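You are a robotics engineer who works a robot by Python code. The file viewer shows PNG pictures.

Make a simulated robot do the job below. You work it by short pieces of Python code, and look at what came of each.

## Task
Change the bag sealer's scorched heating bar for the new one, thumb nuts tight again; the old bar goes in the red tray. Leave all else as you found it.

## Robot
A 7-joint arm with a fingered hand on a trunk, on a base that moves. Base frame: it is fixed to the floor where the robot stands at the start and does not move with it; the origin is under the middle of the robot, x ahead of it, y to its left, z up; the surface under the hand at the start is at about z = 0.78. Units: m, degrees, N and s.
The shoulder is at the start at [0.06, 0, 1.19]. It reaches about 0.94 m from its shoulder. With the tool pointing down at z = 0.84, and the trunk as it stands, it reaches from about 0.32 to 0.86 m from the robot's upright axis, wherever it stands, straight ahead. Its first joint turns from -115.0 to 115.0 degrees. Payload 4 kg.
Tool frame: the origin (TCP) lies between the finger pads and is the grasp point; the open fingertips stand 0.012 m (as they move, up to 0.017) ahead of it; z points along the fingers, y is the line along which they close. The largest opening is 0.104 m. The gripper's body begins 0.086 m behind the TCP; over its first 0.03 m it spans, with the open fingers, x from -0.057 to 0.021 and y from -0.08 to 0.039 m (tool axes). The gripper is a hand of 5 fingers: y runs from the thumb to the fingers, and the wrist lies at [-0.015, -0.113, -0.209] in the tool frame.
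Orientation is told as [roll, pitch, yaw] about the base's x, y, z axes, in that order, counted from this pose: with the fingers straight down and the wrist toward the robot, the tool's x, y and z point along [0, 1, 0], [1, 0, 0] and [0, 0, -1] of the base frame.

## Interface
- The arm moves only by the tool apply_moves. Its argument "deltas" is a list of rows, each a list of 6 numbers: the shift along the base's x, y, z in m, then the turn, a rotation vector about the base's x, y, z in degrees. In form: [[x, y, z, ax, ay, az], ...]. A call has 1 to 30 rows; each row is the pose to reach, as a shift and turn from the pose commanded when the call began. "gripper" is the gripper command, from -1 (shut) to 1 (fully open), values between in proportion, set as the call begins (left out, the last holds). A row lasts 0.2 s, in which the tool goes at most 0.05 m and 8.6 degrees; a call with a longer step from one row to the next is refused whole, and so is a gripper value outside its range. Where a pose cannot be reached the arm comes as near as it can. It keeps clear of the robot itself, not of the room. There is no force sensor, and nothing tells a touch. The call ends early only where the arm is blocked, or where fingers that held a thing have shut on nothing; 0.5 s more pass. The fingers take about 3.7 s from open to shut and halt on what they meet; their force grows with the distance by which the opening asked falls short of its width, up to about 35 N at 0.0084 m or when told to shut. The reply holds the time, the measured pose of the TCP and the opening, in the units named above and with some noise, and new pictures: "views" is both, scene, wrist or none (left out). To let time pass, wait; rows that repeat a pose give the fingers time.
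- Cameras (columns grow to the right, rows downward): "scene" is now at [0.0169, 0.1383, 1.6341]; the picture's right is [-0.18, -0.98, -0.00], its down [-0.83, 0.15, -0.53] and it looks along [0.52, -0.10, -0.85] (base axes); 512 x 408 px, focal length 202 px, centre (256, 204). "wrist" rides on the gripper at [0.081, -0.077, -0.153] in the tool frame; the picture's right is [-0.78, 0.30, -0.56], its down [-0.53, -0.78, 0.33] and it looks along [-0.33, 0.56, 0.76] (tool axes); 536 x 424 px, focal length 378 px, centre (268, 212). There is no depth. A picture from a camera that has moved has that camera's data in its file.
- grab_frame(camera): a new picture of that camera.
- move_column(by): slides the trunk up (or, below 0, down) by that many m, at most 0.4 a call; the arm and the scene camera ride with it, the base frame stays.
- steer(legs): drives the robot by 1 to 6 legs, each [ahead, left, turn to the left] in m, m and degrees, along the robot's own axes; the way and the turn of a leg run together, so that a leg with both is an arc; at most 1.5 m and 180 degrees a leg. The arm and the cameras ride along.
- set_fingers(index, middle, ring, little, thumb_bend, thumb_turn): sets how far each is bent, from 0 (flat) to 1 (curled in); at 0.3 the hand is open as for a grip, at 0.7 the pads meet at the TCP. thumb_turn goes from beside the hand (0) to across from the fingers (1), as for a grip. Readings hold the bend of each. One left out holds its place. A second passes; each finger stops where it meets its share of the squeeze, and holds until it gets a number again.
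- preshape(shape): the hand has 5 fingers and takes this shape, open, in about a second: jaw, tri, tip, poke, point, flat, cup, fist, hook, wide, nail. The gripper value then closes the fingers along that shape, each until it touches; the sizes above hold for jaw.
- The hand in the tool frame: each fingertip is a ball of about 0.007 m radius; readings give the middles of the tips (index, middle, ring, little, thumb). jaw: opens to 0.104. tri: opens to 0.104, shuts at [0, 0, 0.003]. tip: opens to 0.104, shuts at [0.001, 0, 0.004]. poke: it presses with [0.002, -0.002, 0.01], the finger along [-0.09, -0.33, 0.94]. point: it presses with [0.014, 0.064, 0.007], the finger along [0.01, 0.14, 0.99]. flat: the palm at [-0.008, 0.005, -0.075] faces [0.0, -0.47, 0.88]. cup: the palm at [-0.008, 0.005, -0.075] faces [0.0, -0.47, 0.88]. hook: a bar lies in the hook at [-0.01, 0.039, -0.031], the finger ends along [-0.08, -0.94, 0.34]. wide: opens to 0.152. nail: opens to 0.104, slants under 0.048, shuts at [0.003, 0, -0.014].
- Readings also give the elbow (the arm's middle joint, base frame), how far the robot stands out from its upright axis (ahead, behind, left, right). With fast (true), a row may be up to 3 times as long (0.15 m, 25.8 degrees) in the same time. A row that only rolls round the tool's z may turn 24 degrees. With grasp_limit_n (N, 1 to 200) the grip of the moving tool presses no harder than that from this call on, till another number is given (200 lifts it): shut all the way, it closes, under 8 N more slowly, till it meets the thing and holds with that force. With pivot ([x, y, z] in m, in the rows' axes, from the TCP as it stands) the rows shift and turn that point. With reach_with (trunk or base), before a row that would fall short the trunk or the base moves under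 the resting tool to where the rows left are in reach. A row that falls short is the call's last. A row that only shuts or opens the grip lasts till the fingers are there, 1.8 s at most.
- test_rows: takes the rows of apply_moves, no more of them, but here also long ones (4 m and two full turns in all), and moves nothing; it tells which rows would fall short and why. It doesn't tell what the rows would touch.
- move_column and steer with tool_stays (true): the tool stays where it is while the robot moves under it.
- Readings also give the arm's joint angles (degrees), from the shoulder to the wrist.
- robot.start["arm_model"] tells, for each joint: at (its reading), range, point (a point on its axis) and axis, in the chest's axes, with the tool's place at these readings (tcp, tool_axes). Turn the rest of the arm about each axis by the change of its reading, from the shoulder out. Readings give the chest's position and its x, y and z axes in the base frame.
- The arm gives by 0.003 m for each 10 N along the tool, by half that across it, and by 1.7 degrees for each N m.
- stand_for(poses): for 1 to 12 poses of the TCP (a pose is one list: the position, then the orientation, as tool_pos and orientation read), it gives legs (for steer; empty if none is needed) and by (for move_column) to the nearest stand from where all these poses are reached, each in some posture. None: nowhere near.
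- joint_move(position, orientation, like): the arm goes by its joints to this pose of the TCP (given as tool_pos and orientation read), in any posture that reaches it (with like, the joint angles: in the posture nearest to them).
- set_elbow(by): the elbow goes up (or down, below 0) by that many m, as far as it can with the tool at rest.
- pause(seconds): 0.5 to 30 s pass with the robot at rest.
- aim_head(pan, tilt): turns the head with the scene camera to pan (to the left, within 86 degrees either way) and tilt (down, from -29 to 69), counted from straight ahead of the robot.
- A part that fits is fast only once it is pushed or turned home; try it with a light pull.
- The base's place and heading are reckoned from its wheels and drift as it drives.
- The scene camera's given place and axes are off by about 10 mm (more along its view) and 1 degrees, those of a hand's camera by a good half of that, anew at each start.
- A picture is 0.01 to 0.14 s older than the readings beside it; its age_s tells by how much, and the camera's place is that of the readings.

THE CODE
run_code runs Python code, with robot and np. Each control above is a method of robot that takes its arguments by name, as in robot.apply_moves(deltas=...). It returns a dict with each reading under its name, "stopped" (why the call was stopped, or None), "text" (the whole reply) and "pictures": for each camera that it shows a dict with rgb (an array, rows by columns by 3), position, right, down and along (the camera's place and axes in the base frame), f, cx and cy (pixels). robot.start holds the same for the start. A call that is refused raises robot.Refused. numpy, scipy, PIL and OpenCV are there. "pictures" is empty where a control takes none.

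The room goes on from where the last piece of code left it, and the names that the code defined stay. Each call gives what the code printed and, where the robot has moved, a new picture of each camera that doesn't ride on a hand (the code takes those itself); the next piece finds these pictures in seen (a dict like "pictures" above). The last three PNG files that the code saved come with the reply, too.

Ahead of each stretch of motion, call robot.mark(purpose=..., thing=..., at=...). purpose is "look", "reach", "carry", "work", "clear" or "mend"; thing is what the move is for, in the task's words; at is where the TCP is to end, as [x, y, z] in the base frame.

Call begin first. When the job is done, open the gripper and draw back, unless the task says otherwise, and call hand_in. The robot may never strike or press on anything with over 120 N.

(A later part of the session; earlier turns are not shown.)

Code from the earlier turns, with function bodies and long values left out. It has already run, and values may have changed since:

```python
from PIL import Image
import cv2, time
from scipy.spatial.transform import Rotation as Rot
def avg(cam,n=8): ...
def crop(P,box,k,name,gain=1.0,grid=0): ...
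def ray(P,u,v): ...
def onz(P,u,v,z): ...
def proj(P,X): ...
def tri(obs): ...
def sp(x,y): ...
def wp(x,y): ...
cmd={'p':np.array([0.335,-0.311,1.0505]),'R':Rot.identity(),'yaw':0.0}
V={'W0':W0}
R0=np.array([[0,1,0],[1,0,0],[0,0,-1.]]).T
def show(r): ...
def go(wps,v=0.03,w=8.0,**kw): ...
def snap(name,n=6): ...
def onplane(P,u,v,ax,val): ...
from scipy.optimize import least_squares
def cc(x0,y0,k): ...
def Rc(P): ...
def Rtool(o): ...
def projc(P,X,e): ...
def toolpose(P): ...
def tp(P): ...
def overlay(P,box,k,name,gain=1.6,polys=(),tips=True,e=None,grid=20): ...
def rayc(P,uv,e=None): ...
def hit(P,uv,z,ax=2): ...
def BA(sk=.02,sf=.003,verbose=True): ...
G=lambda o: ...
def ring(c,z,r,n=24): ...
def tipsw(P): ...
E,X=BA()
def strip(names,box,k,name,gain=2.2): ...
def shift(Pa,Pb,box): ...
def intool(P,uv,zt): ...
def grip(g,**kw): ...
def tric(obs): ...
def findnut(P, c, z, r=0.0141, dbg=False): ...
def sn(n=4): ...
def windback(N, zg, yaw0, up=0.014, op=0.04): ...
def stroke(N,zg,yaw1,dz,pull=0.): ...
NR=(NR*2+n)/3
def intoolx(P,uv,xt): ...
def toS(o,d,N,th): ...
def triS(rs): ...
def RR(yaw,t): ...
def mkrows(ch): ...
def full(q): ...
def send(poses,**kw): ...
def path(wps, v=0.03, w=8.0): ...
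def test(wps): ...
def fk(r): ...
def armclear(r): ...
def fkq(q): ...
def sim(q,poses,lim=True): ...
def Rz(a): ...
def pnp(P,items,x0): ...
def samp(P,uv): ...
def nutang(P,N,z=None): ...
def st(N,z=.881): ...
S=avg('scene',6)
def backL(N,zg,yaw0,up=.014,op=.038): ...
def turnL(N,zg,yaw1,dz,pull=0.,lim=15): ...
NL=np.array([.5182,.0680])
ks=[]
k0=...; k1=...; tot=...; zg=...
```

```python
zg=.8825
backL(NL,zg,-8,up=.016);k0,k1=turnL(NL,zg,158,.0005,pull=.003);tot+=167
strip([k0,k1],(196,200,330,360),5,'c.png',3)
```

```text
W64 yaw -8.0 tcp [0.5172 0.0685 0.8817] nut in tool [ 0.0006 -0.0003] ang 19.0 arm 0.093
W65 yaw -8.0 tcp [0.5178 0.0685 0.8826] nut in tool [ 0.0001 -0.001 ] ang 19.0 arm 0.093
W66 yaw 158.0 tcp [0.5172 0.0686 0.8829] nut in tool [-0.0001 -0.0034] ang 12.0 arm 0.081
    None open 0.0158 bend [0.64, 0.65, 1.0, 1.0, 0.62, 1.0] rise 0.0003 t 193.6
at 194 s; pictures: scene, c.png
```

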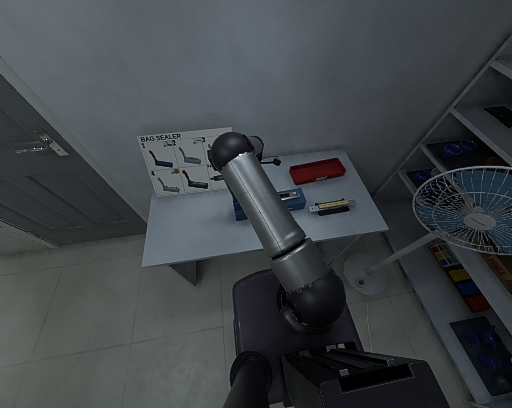

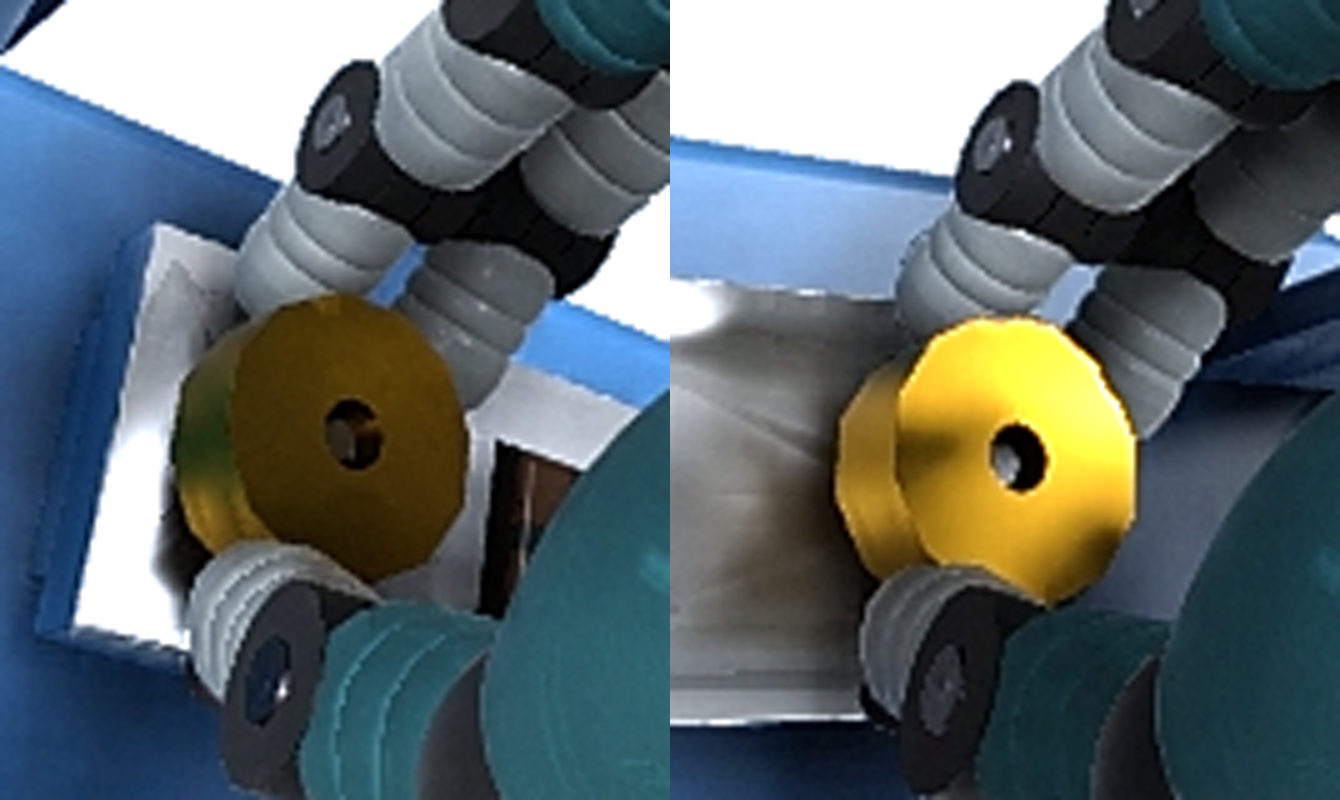

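```python
zg=.8829
backL(NL,zg,-9,up=.016);k0,k1=turnL(NL,zg,160,.0005,pull=.003);tot+=170
strip([k0,k1],(196,200,330,360),5,'c.png',3)
```

```text
W67 yaw -9.0 tcp [0.5177 0.0697 0.8821] nut in tool [-0.0032 -0.0012] ang 28.0 arm 0.092
W68 yaw -9.0 tcp [0.5175 0.07   0.8817] nut in tool [-0.0027  0.001 ] ang 29.0 arm 0.091
W69 yaw 160.0 tcp [0.5174 0.0666 0.8823] nut in tool [-0.0019 -0.0015] ang 3.0 arm 0.076
    None open 0.021 bend [0.64, 0.63, 1.0, 1.0, 0.62, 1.0] rise 0.0006 t 204.8
at 205 s; pictures: scene, c.png
```

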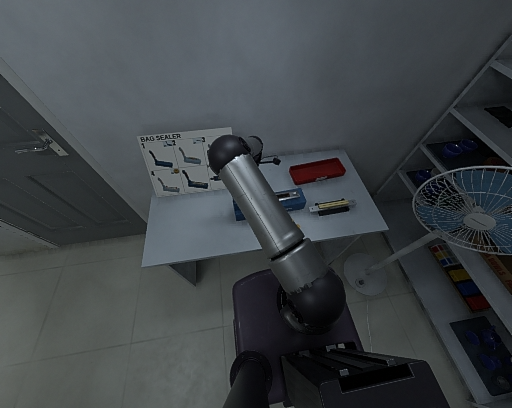

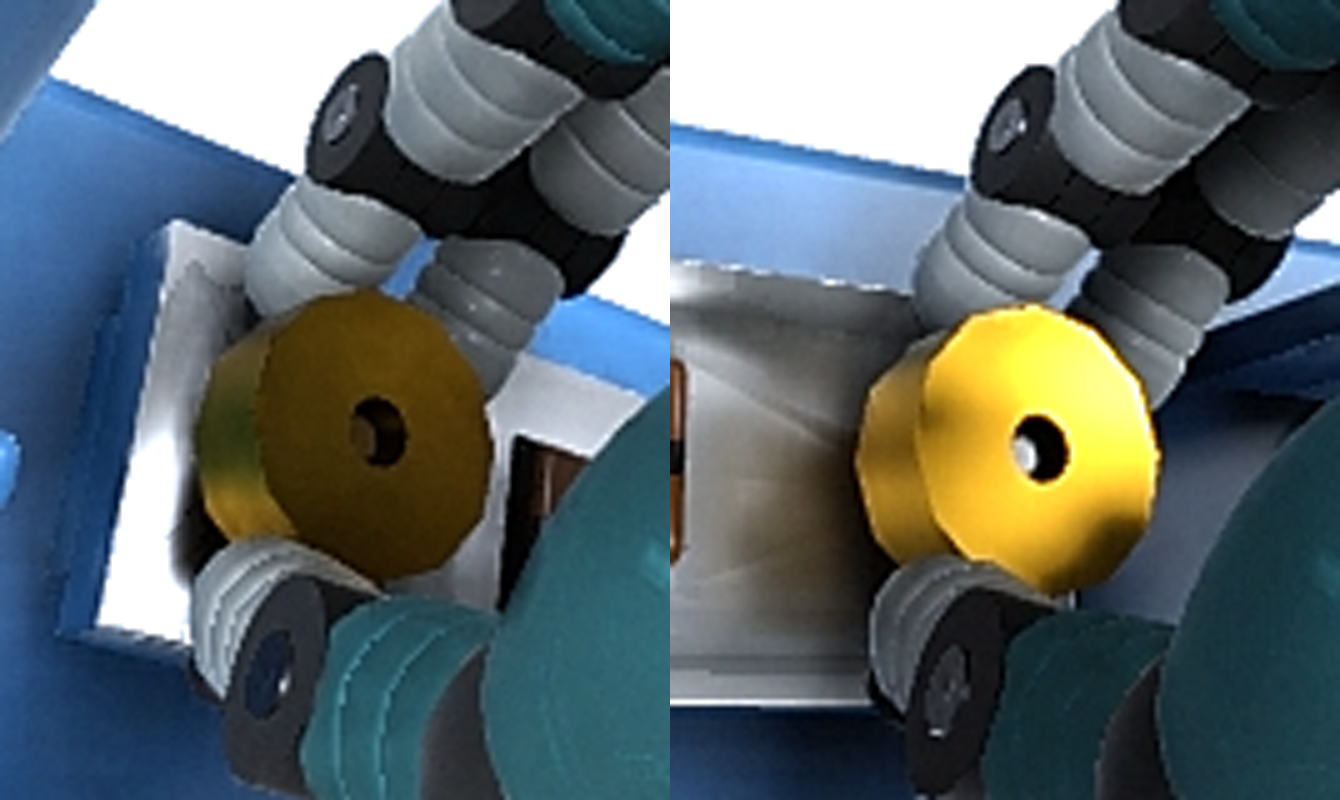

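```python
zg=.8833;NL=np.array([.5180,.0675])
backL(NL,zg,-8,up=.02);k0,k1=turnL(NL,zg,100,.0005,pull=.003);tot+=108
strip([k0,k1],(196,200,330,360),5,'c.png',3)
```

```text
W70 yaw -8.0 tcp [0.5162 0.0688 0.8822] nut in tool [-0.0026 -0.0004] ang 25.0 arm 0.093
W71 yaw -8.0 tcp [0.5163 0.0688 0.882 ] nut in tool [-0.0026 -0.0004] ang 25.0 arm 0.093
W72 yaw 100.0 tcp [0.5173 0.0676 0.8837] nut in tool [-0.0018 -0.0001] ang 21.0 arm 0.131
    None open 0.0193 bend [0.63, 0.63, 1.0, 1.0, 0.62, 1.0] rise 0.0017 t 214.2
at 214 s; pictures: scene, c.png
```

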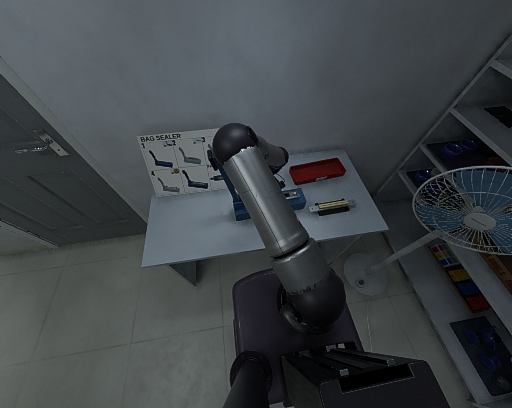

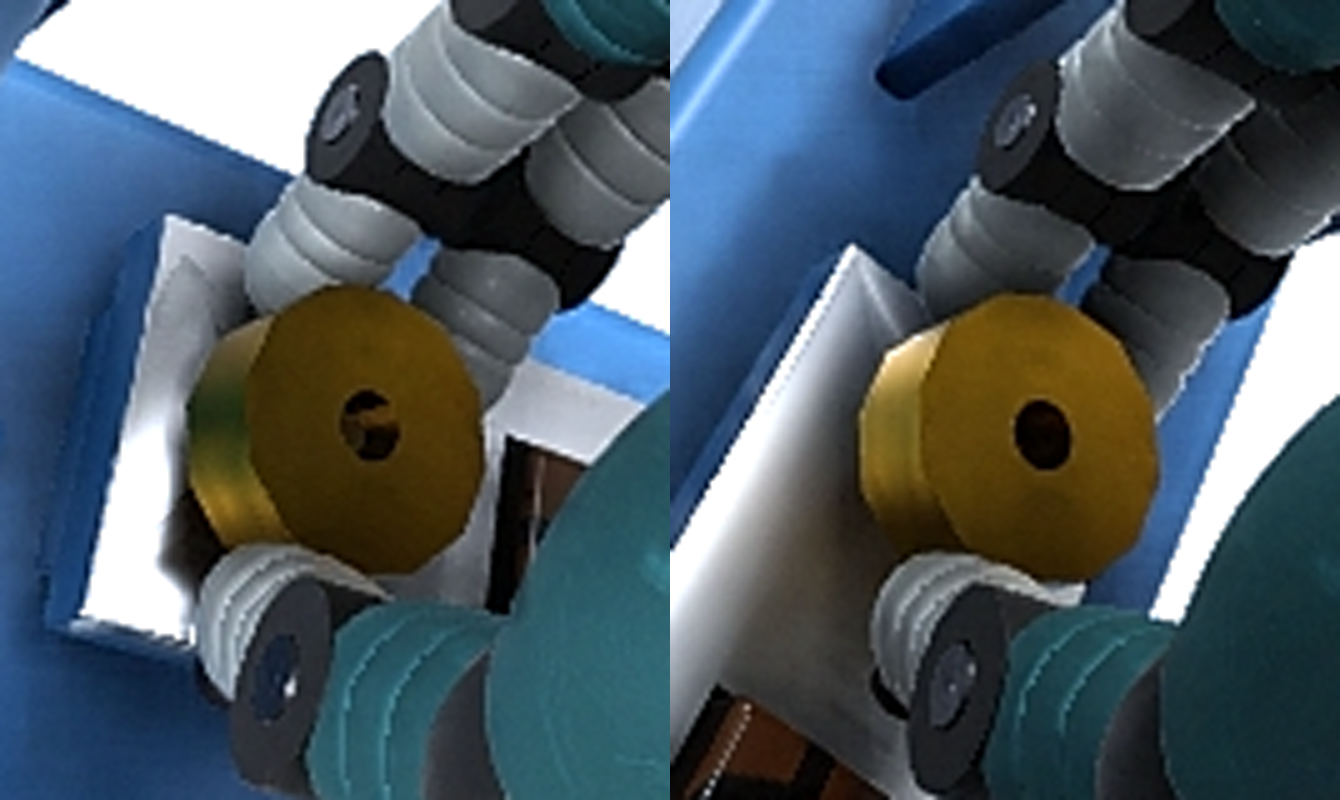

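```python
r=go([(*NL,.8905,117)],w=6)
k,t=st(NL,.891)
strip([k1,k],(196,200,330,360),5,'c.png',3)
```

```text
stopped: None | t 215.3 pos [0.5184, 0.0685, 0.8894] ori [-0.2, 0.0, 117.2] open 0.0182 bend [0.63, 0.64, 1.0, 1.0, 0.63, 1.0]
  tips [[0.0082, 0.0158, 0.004], [-0.0101, 0.0163, 0.0036], [-0.0249, -0.0036, -0.0663], [-0.037, -0.0055, -0.0696], [-0.0013, -0.0179, 0.0034]] 
  q [-22.4, 67.0, -40.1, 82.1, -112.0, -83.4, 21.4] elbow [0.3587, 0.1243, 1.3257] cmd [0.518  0.0675 0.8905] 117.0
W73 yaw 117.0 tcp [0.517  0.0685 0.8897] nut in tool [-0.0015 -0.0009] ang 11.0 arm 0.123
at 215 s; pictures: scene, c.png
```

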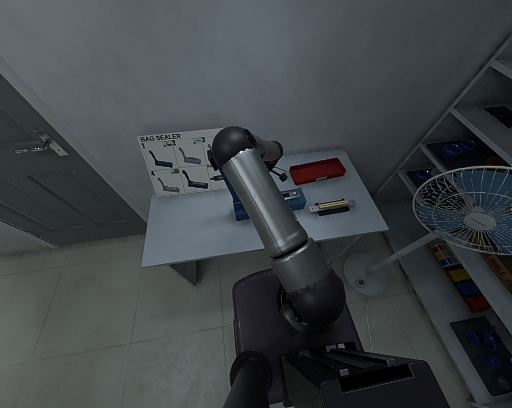

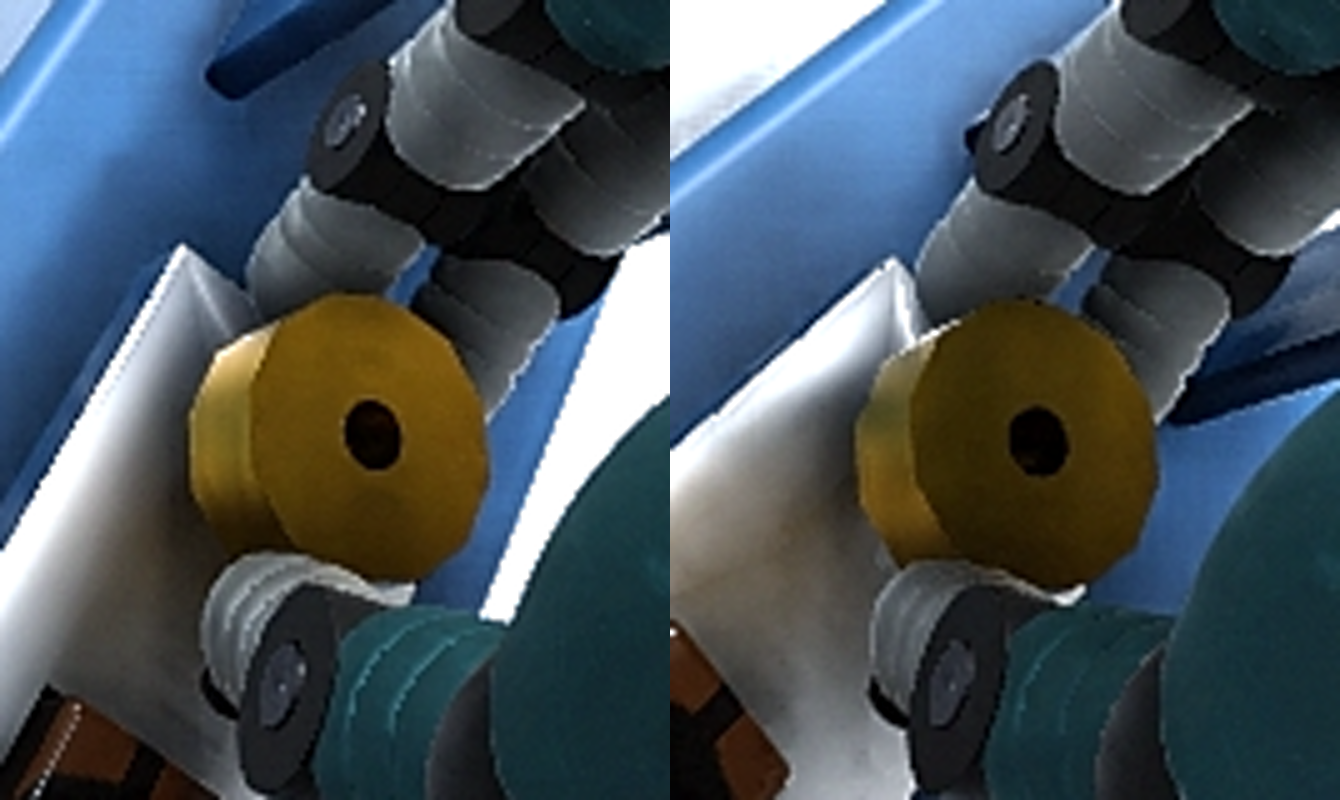

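```python
PR=np.array([.3951,-.1259]);PL=np.array([.3840,.0640])
robot.mark(purpose='carry',thing='left thumb nut',at=[*PL,0.79])
wp_=[(*NL,.902,117,.004),(NL[0]-.003,NL[1]-.012,.910,112,.01),(.44,.056,.908,70),(PL[0]+.004,PL[1],.875,45),(*PL,.803,30,.024),(*PL,.7905,30,.004)]
assert test(wp_)
r=go(wp_,w=8.5)
k,t=st(PL,.793)
crop(V[k],(0,0,536,424),2,'b.png',1.8,20);
```

```text
every row is in reach
stopped: None | t 220.0 pos [0.383, 0.0642, 0.792] ori [0.1, 0.4, 30.2] open 0.0178 bend [0.62, 0.64, 1.0, 1.0, 0.63, 1.0]
  tips [[0.0074, 0.0172, 0.0041], [-0.0097, 0.0157, 0.0034], [-0.0249, -0.0036, -0.0663], [-0.037, -0.0055, -0.0696], [0.0003, -0.0175, 0.0024]] 
  q [-29.5, 71.0, -26.1, 129.4, -28.7, -62.1, 22.4] elbow [0.3472, 0.1605, 1.303] cmd [0.384  0.064  0.7905] 30.0
W74 yaw 30.0 tcp [0.3826 0.0653 0.792 ] nut in tool [-0.0008 -0.0003] ang 9.0 arm 0.173
at 220 s; pictures: scene, b.png
```

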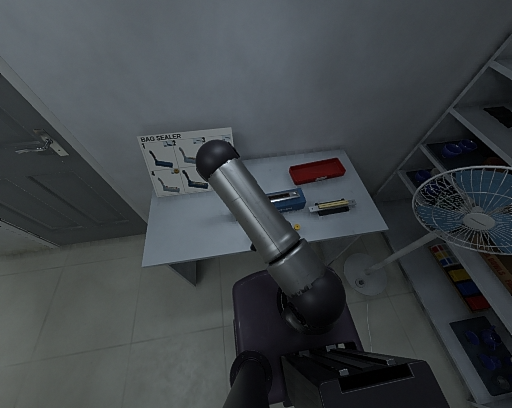

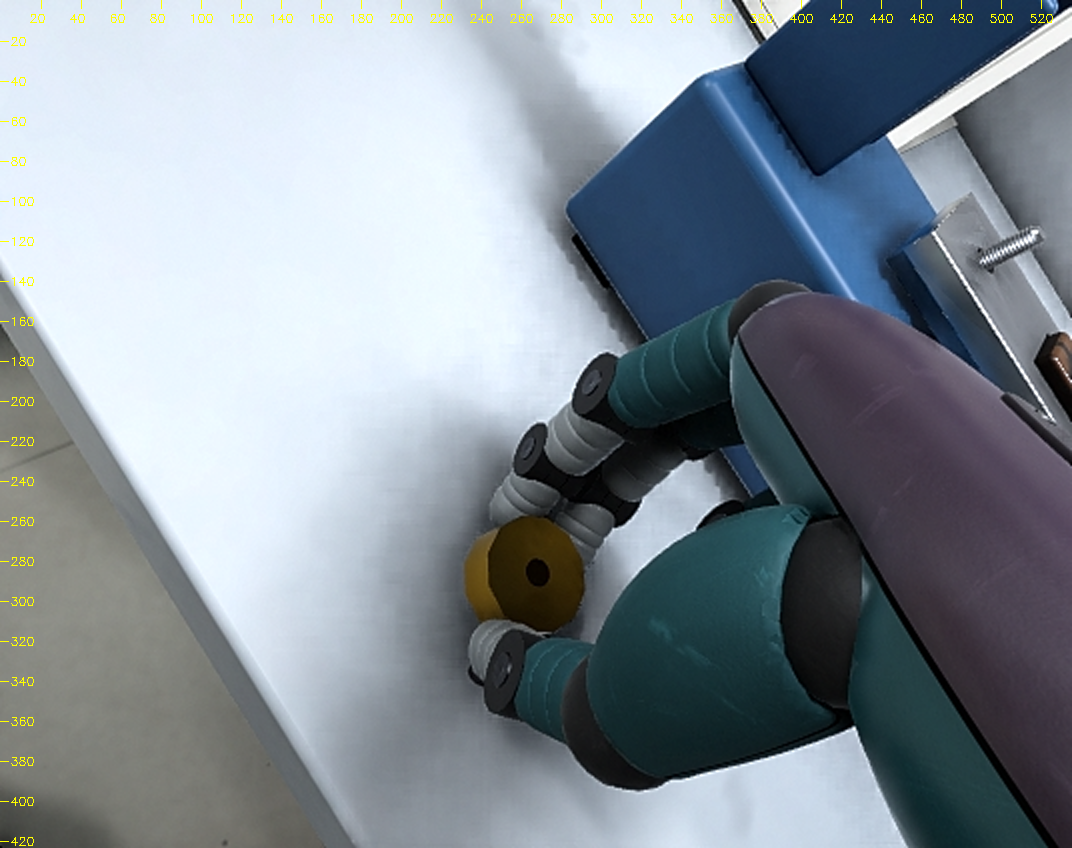

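```python
NL=np.array([.5178,.0677]);C=(NL+NR)/2;TH=3.3
robot.mark(purpose='clear',thing='left thumb nut',at=[*PL,0.83])
r=send([(*PL,.7925,30)]*4+path([(*PL,.7935,30),(*PL,.825,28,.012)]),gripper=G(.062));show(r)
k=sn();uv=findnut(V[k],PL,.794,dbg=True);PLm=hit(V[k],uv,.7935);print(k,PLm);crop(V[k],(0,0,536,424),2,'a.png',1.8,20)
robot.mark(purpose='reach',thing='clamp frame over the heating bar',at=[*C,0.866])
wp_=[(.40,.05,.885,22),(.47,0,.908,10),(*C,.895,TH,.022)]
assert test(wp_)
r=go(wp_,w=8.5)
k=sn(8);print(k,tp(V[k]));crop(V[k],(0,60,400,400),3,'b.png',1.8,20);
```

```text
stopped: None | t 222.1 pos [0.3834, 0.0655, 0.8241] ori [-0.2, 0.2, 28.0] open 0.0643 bend [0.46, 0.46, 0.95, 0.96, 0.44, 1.0]
  tips [[0.0092, 0.0374, 0.0039], [-0.008, 0.0377, 0.004], [-0.0252, -0.0067, -0.0562], [-0.037, -0.0076, -0.063], [0.0, -0.0389, 0.0039]] 
  q [-30.3, 64.3, -27.3, 133.3, -29.9, -59.4, 23.8] elbow [0.3306, 0.1627, 1.3431] cmd [0.384 0.064 0.825] 28.0
bore [235.299  297.3608] [231 292  10  12  97] 2.883548049358668
W75 [0.3829 0.065  0.7935]
every row is in reach
stopped: None | t 224.4 pos [0.5232, -0.0347, 0.8979] ori [-0.1, 0.1, 3.1] open 0.0644 bend [0.46, 0.46, 0.95, 0.96, 0.44, 1.0]
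  tips [[0.0092, 0.0374, 0.0039], [-0.008, 0.0377, 0.004], [-0.0252, -0.0067, -0.0562], [-0.037, -0.0076, -0.063], [0.0, -0.0389, 0.0039]] 
  q [-17.4, 50.0, -30.7, 117.5, -45.6, -31.6, 50.4] elbow [0.3158, 0.0804, 1.4162] cmd [ 0.5236 -0.0358  0.895 ] 3.3
W76 (array([ 0.522 , -0.0338,  0.8971]), array([-0.0472,  0.2322,  3.1433]))
at 224 s; pictures: scene, a.png, b.png
```

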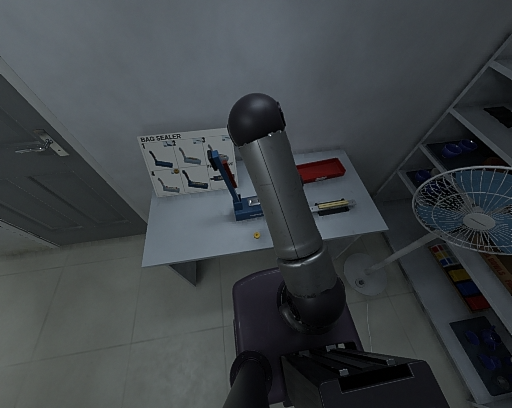

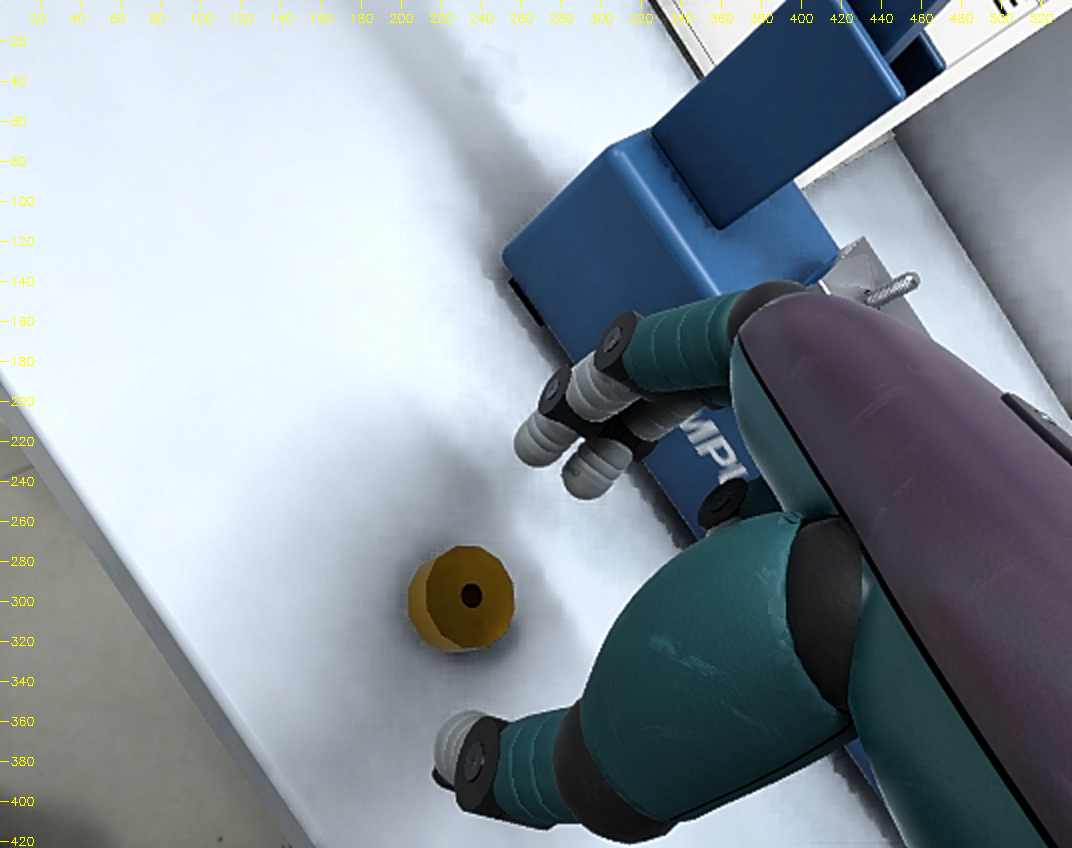

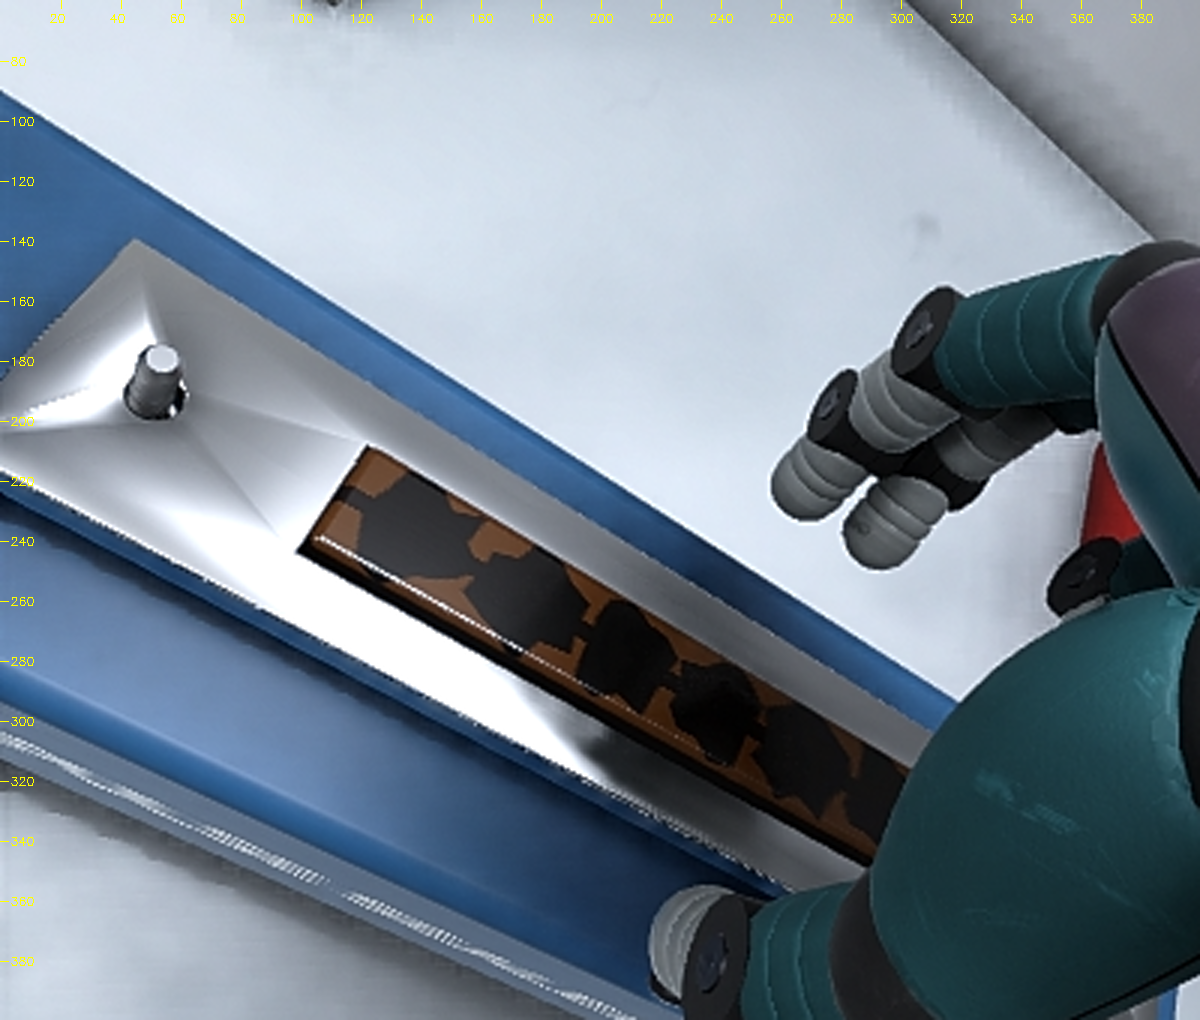

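```python
def seg(a,b,step=.0015):
    a=np.array(a,float);b=np.array(b,float);n=max(3,int(np.linalg.norm(b-a)/step));p=np.linspace(a,b,n)
    return p,np.tile((b-a)/np.linalg.norm(b-a),(n,1))
def circ(c,r,a0=0,a1=360,n=24):
    A=np.radians(np.linspace(a0,a1,n,endpoint=False));return np.array(c)+r*np.stack([np.cos(A),np.sin(A),0*A],1),np.stack([-np.sin(A),np.cos(A),0*A],1)
def xf(x,p): return p@Rot.from_euler('xyz',x[3:6],degrees=True).as_matrix().T+x[:3]
def findedge(P,uv,nrm,rng):
    s=np.arange(-rng-1,rng+1.01,.1);tg=np.stack([nrm[:,1],-nrm[:,0]],1)
    prof=sum(samp(P,uv[:,None]+s[None,:,None]*nrm[:,None]+d*tg[:,None]) for d in(-.7,0,.7))/3
    g=np.linalg.norm(prof[:,14:]-prof[:,:-14],axis=2);ss=s[7:-7]
    from scipy.ndimage import gaussian_filter1d
    g=gaussian_filter1d(g,3,axis=1);i=g.argmax(1);return uv+ss[i][:,None]*nrm,g.max(1),(i>1)&(i<len(ss)-2)
def edgefit(P,edges,x0,sig=(1,1,1,.01,.01,30),rngs=(5,3,2,1.5),gmin=12,name=None,box=(0,60,400,400),k=3,gain=1.8):
    p=np.vstack([e[0] for e in edges]);t=np.vstack([e[1] for e in edges]);ids=np.concatenate([[i]*len(e[0]) for i,e in enumerate(edges)])
    x0=np.array(x0,float);x=x0.copy()
    for rng in rngs:
        uv=projc(P,xf(x,p),E);d=projc(P,xf(x,p+t*1e-4),E)-uv;d/=np.linalg.norm(d,axis=1)[:,None];nrm=np.stack([-d[:,1],d[:,0]],1)
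        m,g,ok=findedge(P,uv,nrm,rng);ok&=(g>gmin)&(uv[:,0]>3)&(uv[:,0]<532)&(uv[:,1]>3)&(uv[:,1]<420)
        f=lambda y:np.r_[((projc(P,xf(y,p[ok]),E)-m[ok])*nrm[ok]).sum(1)/.5,(y-x0)/np.array(sig)]
        s=least_squares(f,x,loss='soft_l1',x_scale=[.001]*3+[.3]*3);x=s.x
    res=s.fun[:-6]*.5
    print('fit',x,'| edges',[(int((ids[ok]==i).sum()),round(float(np.median(res[ids[ok]==i])),2),round(float(np.std(res[ids[ok]==i])),2)) for i in range(len(edges)) if (ids[ok]==i).any()])
    if name:
        im=crop(P,box,k,None,gain,20).copy()
        for u_,o in zip(projc(P,xf(x,p),E),ok): cv2.circle(im,tuple(int(a) for a in np.round((u_+.5-box[:2])*k*16)),16,(0,255,0) if o else (255,0,0),-1,cv2.LINE_AA,4)
        Image.fromarray(im).save(name)
    return x
def rel(P,x):
    # TCP in the object's frame, and the object's heading less the hand's
    p,R=toolpose(P);Ro=Rot.from_euler('xyz',x[3:6],degrees=True).as_matrix();return Ro.T@(p-x[:3]),Rot.from_matrix((R@R0.T).T@Ro).as_euler('xyz',degrees=True)
def frameE(smin=-.13,hole=False):
    e=[seg((.021,.014,0),(.021,smin,0)),seg((-.021,.014,0),(-.021,smin,0)),seg((-.018,.0167,0),(.018,.0167,0)),seg((-.0108,-.031,0),(-.0108,smin,0)),seg((-.009,-.0293,0),(.009,-.0293,0))]
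    if hole: e.append(circ((0,0,0),.004))
    return e
P=V['W76'];c3_=cc(0,60,3)
q=hit(P,c3_(156,397),.865);print(q)
xF=edgefit(P,frameE()+[circ((0,0,.0147),.0022,n=12)],[*q,0,0,3.3],name='a.png');print(rel(P,xF),xf(xF,np.array([0,-.105,0])))
```

```text
[0.5168 0.0686 0.865 ]
fit [ 0.5173  0.069   0.8642 -0.0008 -0.0001  2.9159] | edges [(96, -0.01, 0.22), (91, 0.29, 0.5), (16, 0.06, 0.24), (66, -0.4, 0.11), (11, -0.24, 0.1), (5, -0.4, 0.97)]
(array([-0.0006, -0.1029,  0.0329]), array([ 0.0473, -0.2321, -0.2276])) [ 0.5227 -0.0359  0.8642]
at 224 s; pictures: a.png
```

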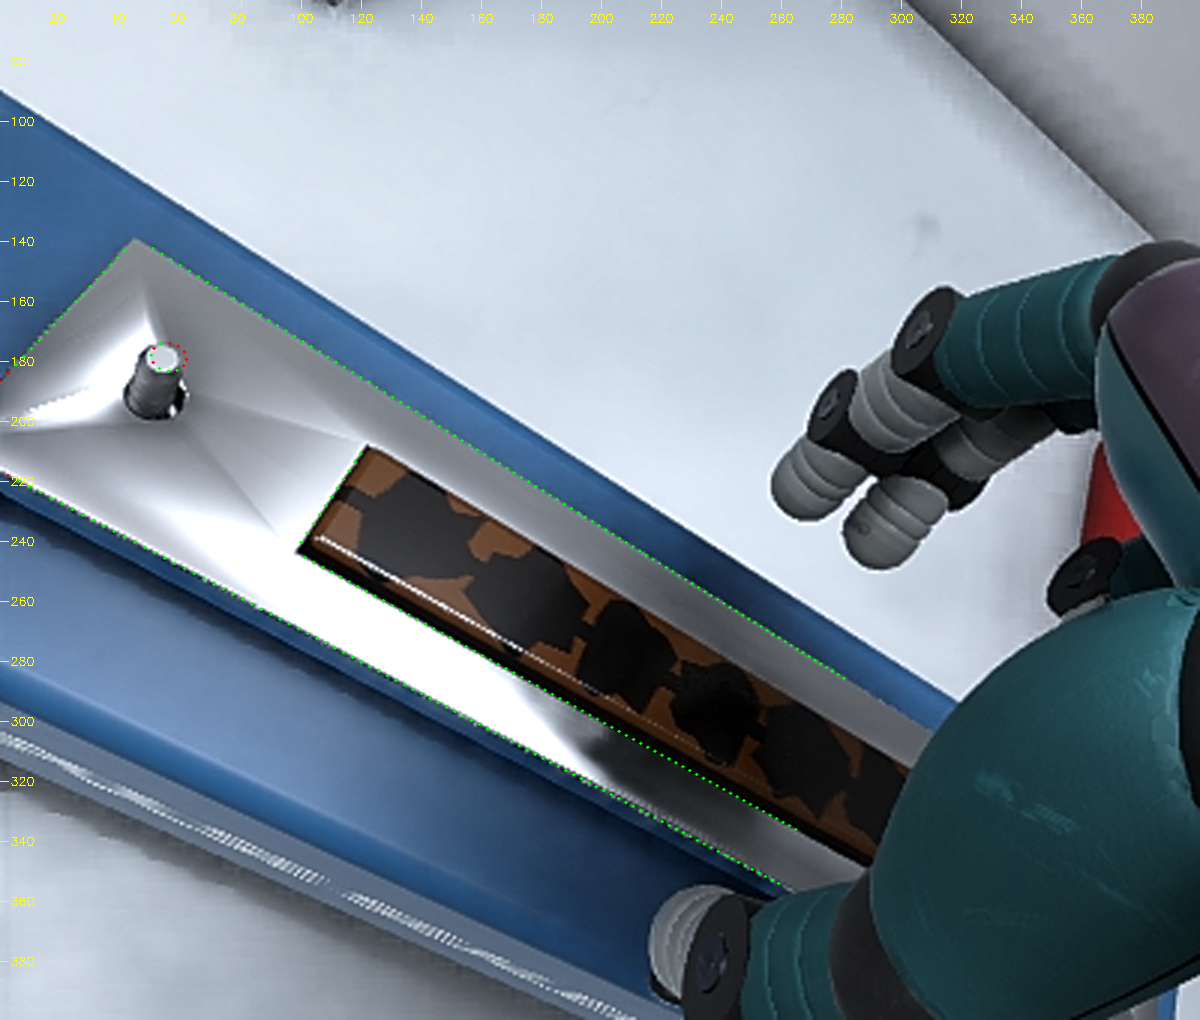

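```python
C=np.array([.5238,-.0368]);TH=3.05
r=go([(*C,.872,TH,.008),(*C,.8645,TH,.004)],gripper=G(.056))
k=sn(6);P=V[k];print(k,tp(P))
xF=edgefit(P,frameE(-.09),[.5175,.0685,.865,0,0,3],name='a.png');print(rel(P,xF))
```

```text
stopped: None | t 226.0 pos [0.5234, -0.0367, 0.8633] ori [-0.2, 0.0, 3.1] open 0.0551 bend [0.49, 0.49, 0.95, 0.96, 0.49, 1.0]
  tips [[0.0094, 0.0349, 0.0041], [-0.0076, 0.0349, 0.0038], [-0.0252, -0.0067, -0.0562], [-0.0362, -0.0077, -0.0625], [-0.0002, -0.0358, 0.0034]] 
  q [-18.4, 57.0, -31.4, 115.7, -40.1, -35.8, 48.2] elbow [0.3361, 0.0951, 1.3821] cmd [ 0.5238 -0.0368  0.8645] 3.0
W77 (array([ 0.5235, -0.0365,  0.8636]), array([-0.115 ,  0.0754,  3.1344]))
fit [0.5187 0.0674 0.8651 0.0014 0.0005 3.0305] | edges [(68, -0.0, 0.11), (64, 0.3, 0.21), (16, 0.25, 0.31), (39, -0.6, 0.08), (11, -0.31, 0.07)]
(array([-0.0006, -0.104 , -0.0016]), array([ 0.1166, -0.0747, -0.104 ]))
at 226 s; pictures: scene, a.png
```

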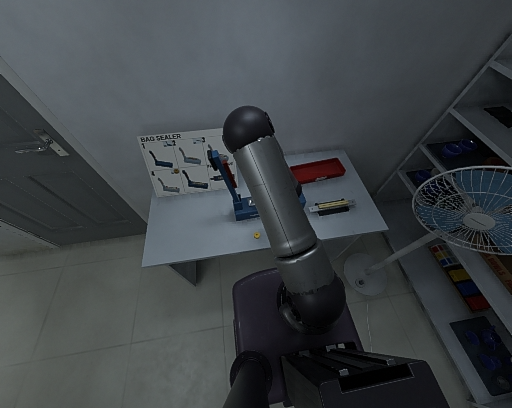

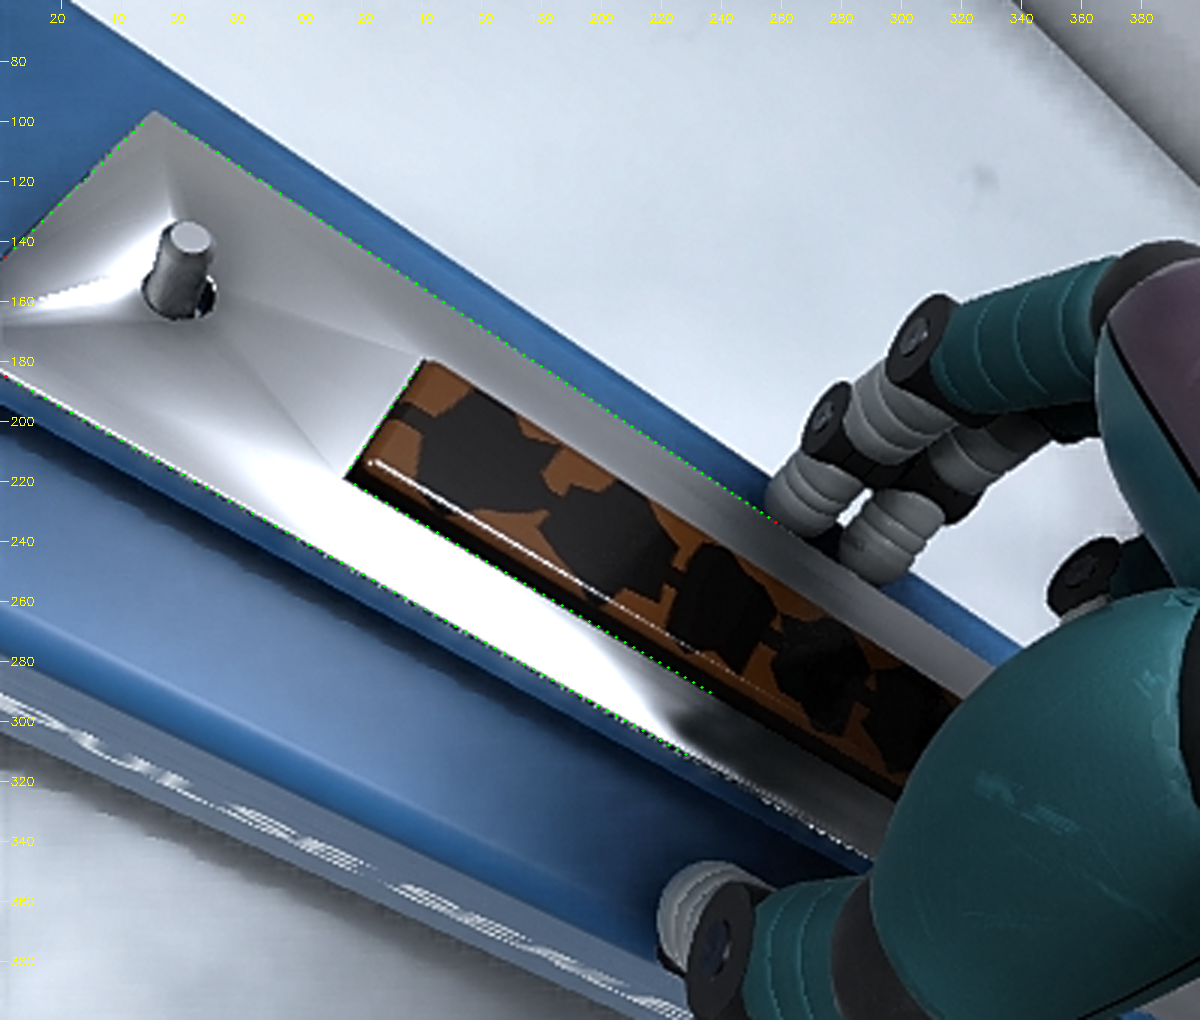

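```python
r=send([(C[0]+.0003,C[1]-.0004,.8663,TH)]+[(C[0]+.0003,C[1]-.0004,.8663,TH)]*5,gripper=-1,grasp_limit_n=16);show(r)
k=sn(6);P=V[k];print(k,tp(P));kF0=k
xF=edgefit(P,frameE(-.085),xF,sig=(1,1,1,1,2,30));print(rel(P,xF))
robot.mark(purpose='carry',thing='clamp frame',at=[.389,-.03,0.803])
if r['opening']>.03:
    r=go([(*cmd['p'][:2],.8755,TH,.003)])
k=sn(6);P=V[k];print(k,tp(P));x0=xF.copy();x0[2]+=.009
xF=edgefit(P,frameE(-.085),x0,sig=(1,1,1,2,3,30),name='a.png');print(rel(P,xF))
```

```text
stopped: None | t 227.8 pos [0.5235, -0.0359, 0.864] ori [-0.2, 0.0, 3.1] open 0.0362 bend [0.56, 0.56, 1.0, 1.0, 0.56, 1.0]
  tips [[0.0092, 0.0258, 0.0047], [-0.0075, 0.0248, 0.0045], [-0.0249, -0.0066, -0.0616], [-0.0356, -0.0067, -0.0665], [0.0004, -0.026, 0.0037]] 
  q [-18.2, 56.8, -31.4, 115.6, -40.4, -35.7, 48.3] elbow [0.3353, 0.0898, 1.3841] cmd [ 0.5241 -0.0372  0.8663] 3.0
W78 (array([ 0.5245, -0.0364,  0.8638]), array([-0.1442,  0.0537,  3.0135]))
fit [ 0.5175  0.0686  0.8644  0.53   -0.0097  3.2254] | edges [(66, -0.0, 0.15), (59, 0.2, 0.13), (13, 0.1, 0.31), (36, -0.6, 0.09), (11, -0.1, 0.09)]
(array([ 0.0011, -0.1053,  0.0004]), array([ 0.674 , -0.0639,  0.2118]))
stopped: None | t 229.1 pos [0.5233, -0.0367, 0.8731] ori [-0.2, 0.0, 3.1] open 0.0358 bend [0.56, 0.56, 1.0, 1.0, 0.56, 1.0]
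  tips [[0.0092, 0.0258, 0.0047], [-0.0075, 0.0248, 0.0045], [-0.0248, -0.005, -0.0647], [-0.0377, -0.0063, -0.0695], [0.0004, -0.026, 0.0037]] 
  q [-18.2, 54.8, -31.4, 116.3, -41.7, -34.7, 48.8] elbow [0.333, 0.0903, 1.3899] cmd [ 0.5241 -0.0372  0.8755] 3.0
W79 (array([ 0.5239, -0.0358,  0.8719]), array([-0.0711,  0.118 ,  3.0815]))
fit [  0.5166   0.0691   0.8722   1.9    -33.7425   2.9816] | edges [(66, 0.08, 0.06), (61, 0.08, 0.16), (4, -1.3, 0.78), (36, -0.26, 0.06), (11, 0.67, 1.1)]
(array([ 0.0014, -0.1051,  0.0022]), array([  1.9859, -33.8604,  -0.1478]))
at 229 s; pictures: scene, a.png
```

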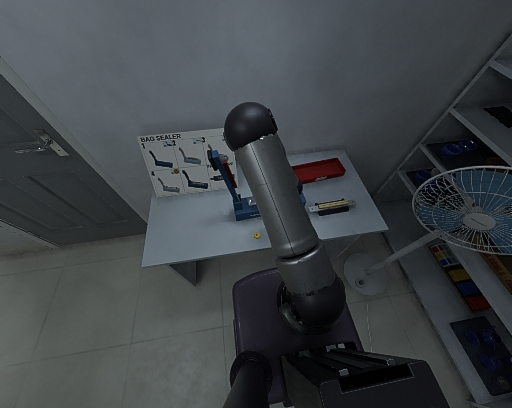

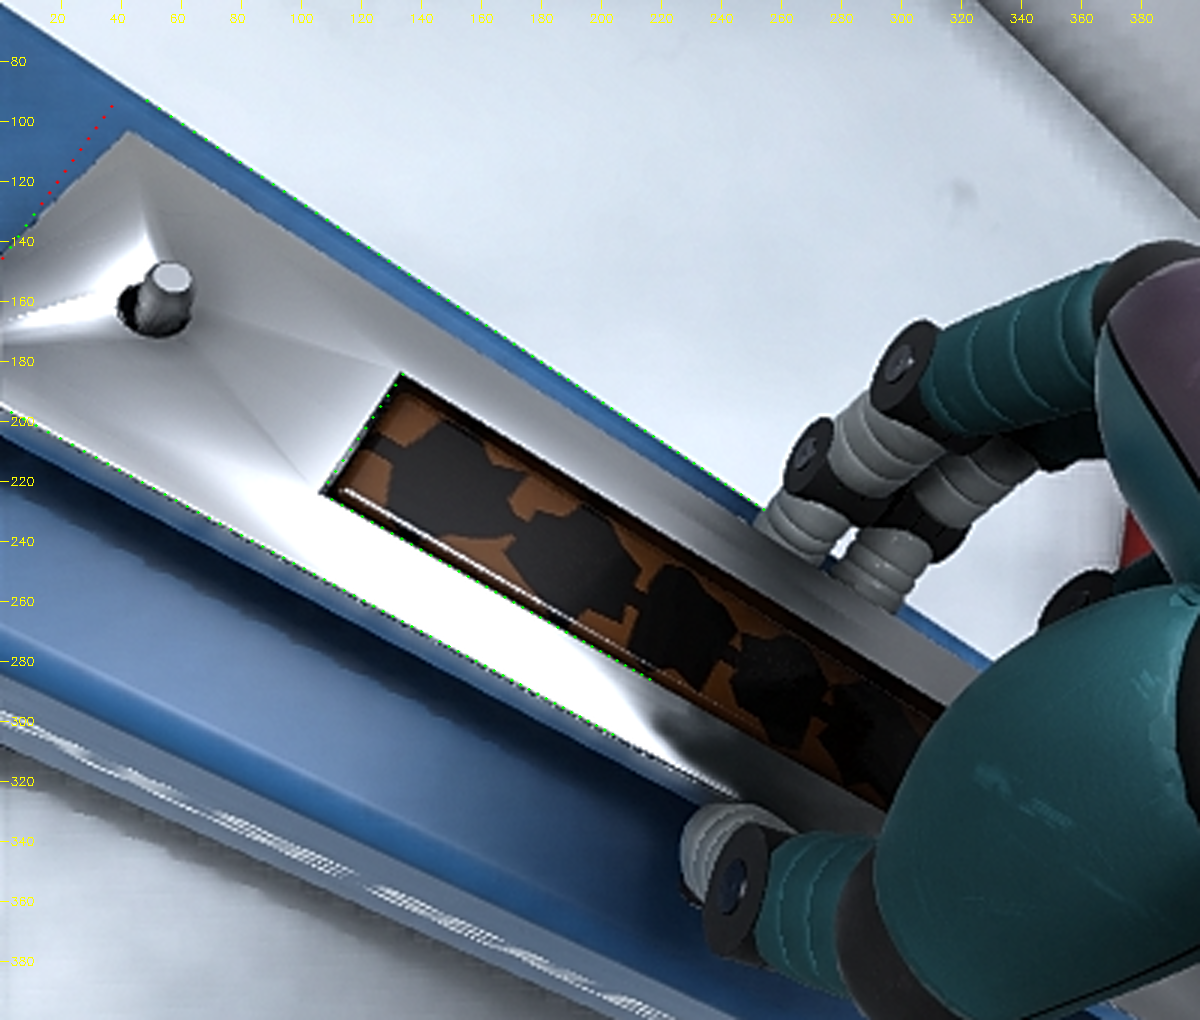

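```python
def pnp6(P,items,x0,sig=(1,1,1,3,3,30)):
    Xs=np.array([i[0] for i in items]);U=np.array([i[1] for i in items]);x0=np.array(x0,float)
    s=least_squares(lambda x:np.r_[(projc(P,xf(x,Xs),E)-U).ravel()/.7,(x-x0)/np.array(sig)],x0,x_scale=[.001]*3+[.3]*3);return s.x
x0=pnp6(P,[((0,0,0),c3_(154,305)),((.021,.0167,0),c3_(130,131)),((.0108,-.0293,0),c3_(402,372)),((-.0108,-.0293,0),c3_(319,492))],[.5175,.069,.872,0,0,3],sig=(1,1,1,1,1,1))
xF=edgefit(P,frameE(-.085)+[seg((.0108,-.031,0),(.0108,-.13,0))],x0,sig=(1,1,1,2,3,30),rngs=(3,2,1.5));print(rel(P,xF))
def inhand(P,x):
    p,R=toolpose(P);return R.T@(x[:3]-p),R.T@Rot.from_euler('xyz',x[3:6],degrees=True).as_matrix()
def fromhand(P,H):
    p,R=toolpose(P);return np.r_[p+R@H[0],Rot.from_matrix(R@H[1]).as_euler('xyz',degrees=True)]
HF=inhand(P,xF)
r=go([(cmd['p'][0]+.0003,cmd['p'][1]-.001,.8785,TH,.003),(cmd['p'][0]+.0003,cmd['p'][1]-.0012,.897,TH,.003)])
k=sn(6);P=V[k];print(k,tp(P))
FE=lambda:frameE(-.085)+[seg((.0108,-.031,0),(.0108,-.13,0))]
xF=edgefit(P,FE(),fromhand(P,HF),sig=(1,1,1,2,3,30),rngs=(3,2,1.5),name='a.png');print(rel(P,xF))
```

```text
fit [ 0.5166  0.0694  0.8705 -1.1573  0.6823  3.1853] | edges [(66, -0.1, 0.15), (59, 0.19, 0.08), (13, 0.01, 0.35), (36, -0.79, 0.12), (8, -0.13, 0.11), (66, 0.2, 0.07)]
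(array([ 0.0015, -0.1054, -0.0007]), array([-1.0864,  0.5642,  0.1044]))
stopped: None | t 231.3 pos [0.5231, -0.039, 0.8969] ori [-0.2, 0.0, 3.1] open 0.0358 bend [0.56, 0.56, 1.0, 1.0, 0.56, 1.0]
  tips [[0.0092, 0.0258, 0.0047], [-0.0093, 0.0252, 0.0042], [-0.0256, -0.004, -0.0651], [-0.0377, -0.0063, -0.0695], [0.0004, -0.026, 0.0037]] 
  q [-17.4, 50.4, -31.1, 117.3, -45.7, -32.1, 50.5] elbow [0.3173, 0.0804, 1.4133] cmd [ 0.5244 -0.0384  0.897 ] 3.0
W80 (array([ 0.5232, -0.0371,  0.8963]), array([-0.0498,  0.1095,  3.1227]))
fit [ 0.5154  0.0676  0.896  -0.5445  1.0975  3.5105] | edges [(66, -0.1, 0.14), (59, 0.2, 0.06), (13, -0.0, 0.36), (36, -0.9, 0.11), (11, -0.1, 0.06), (66, 0.2, 0.08)]
(array([ 0.0014, -0.105 , -0.0007]), array([-0.4954,  0.9877,  0.3887]))
at 231 s; pictures: scene, a.png
```

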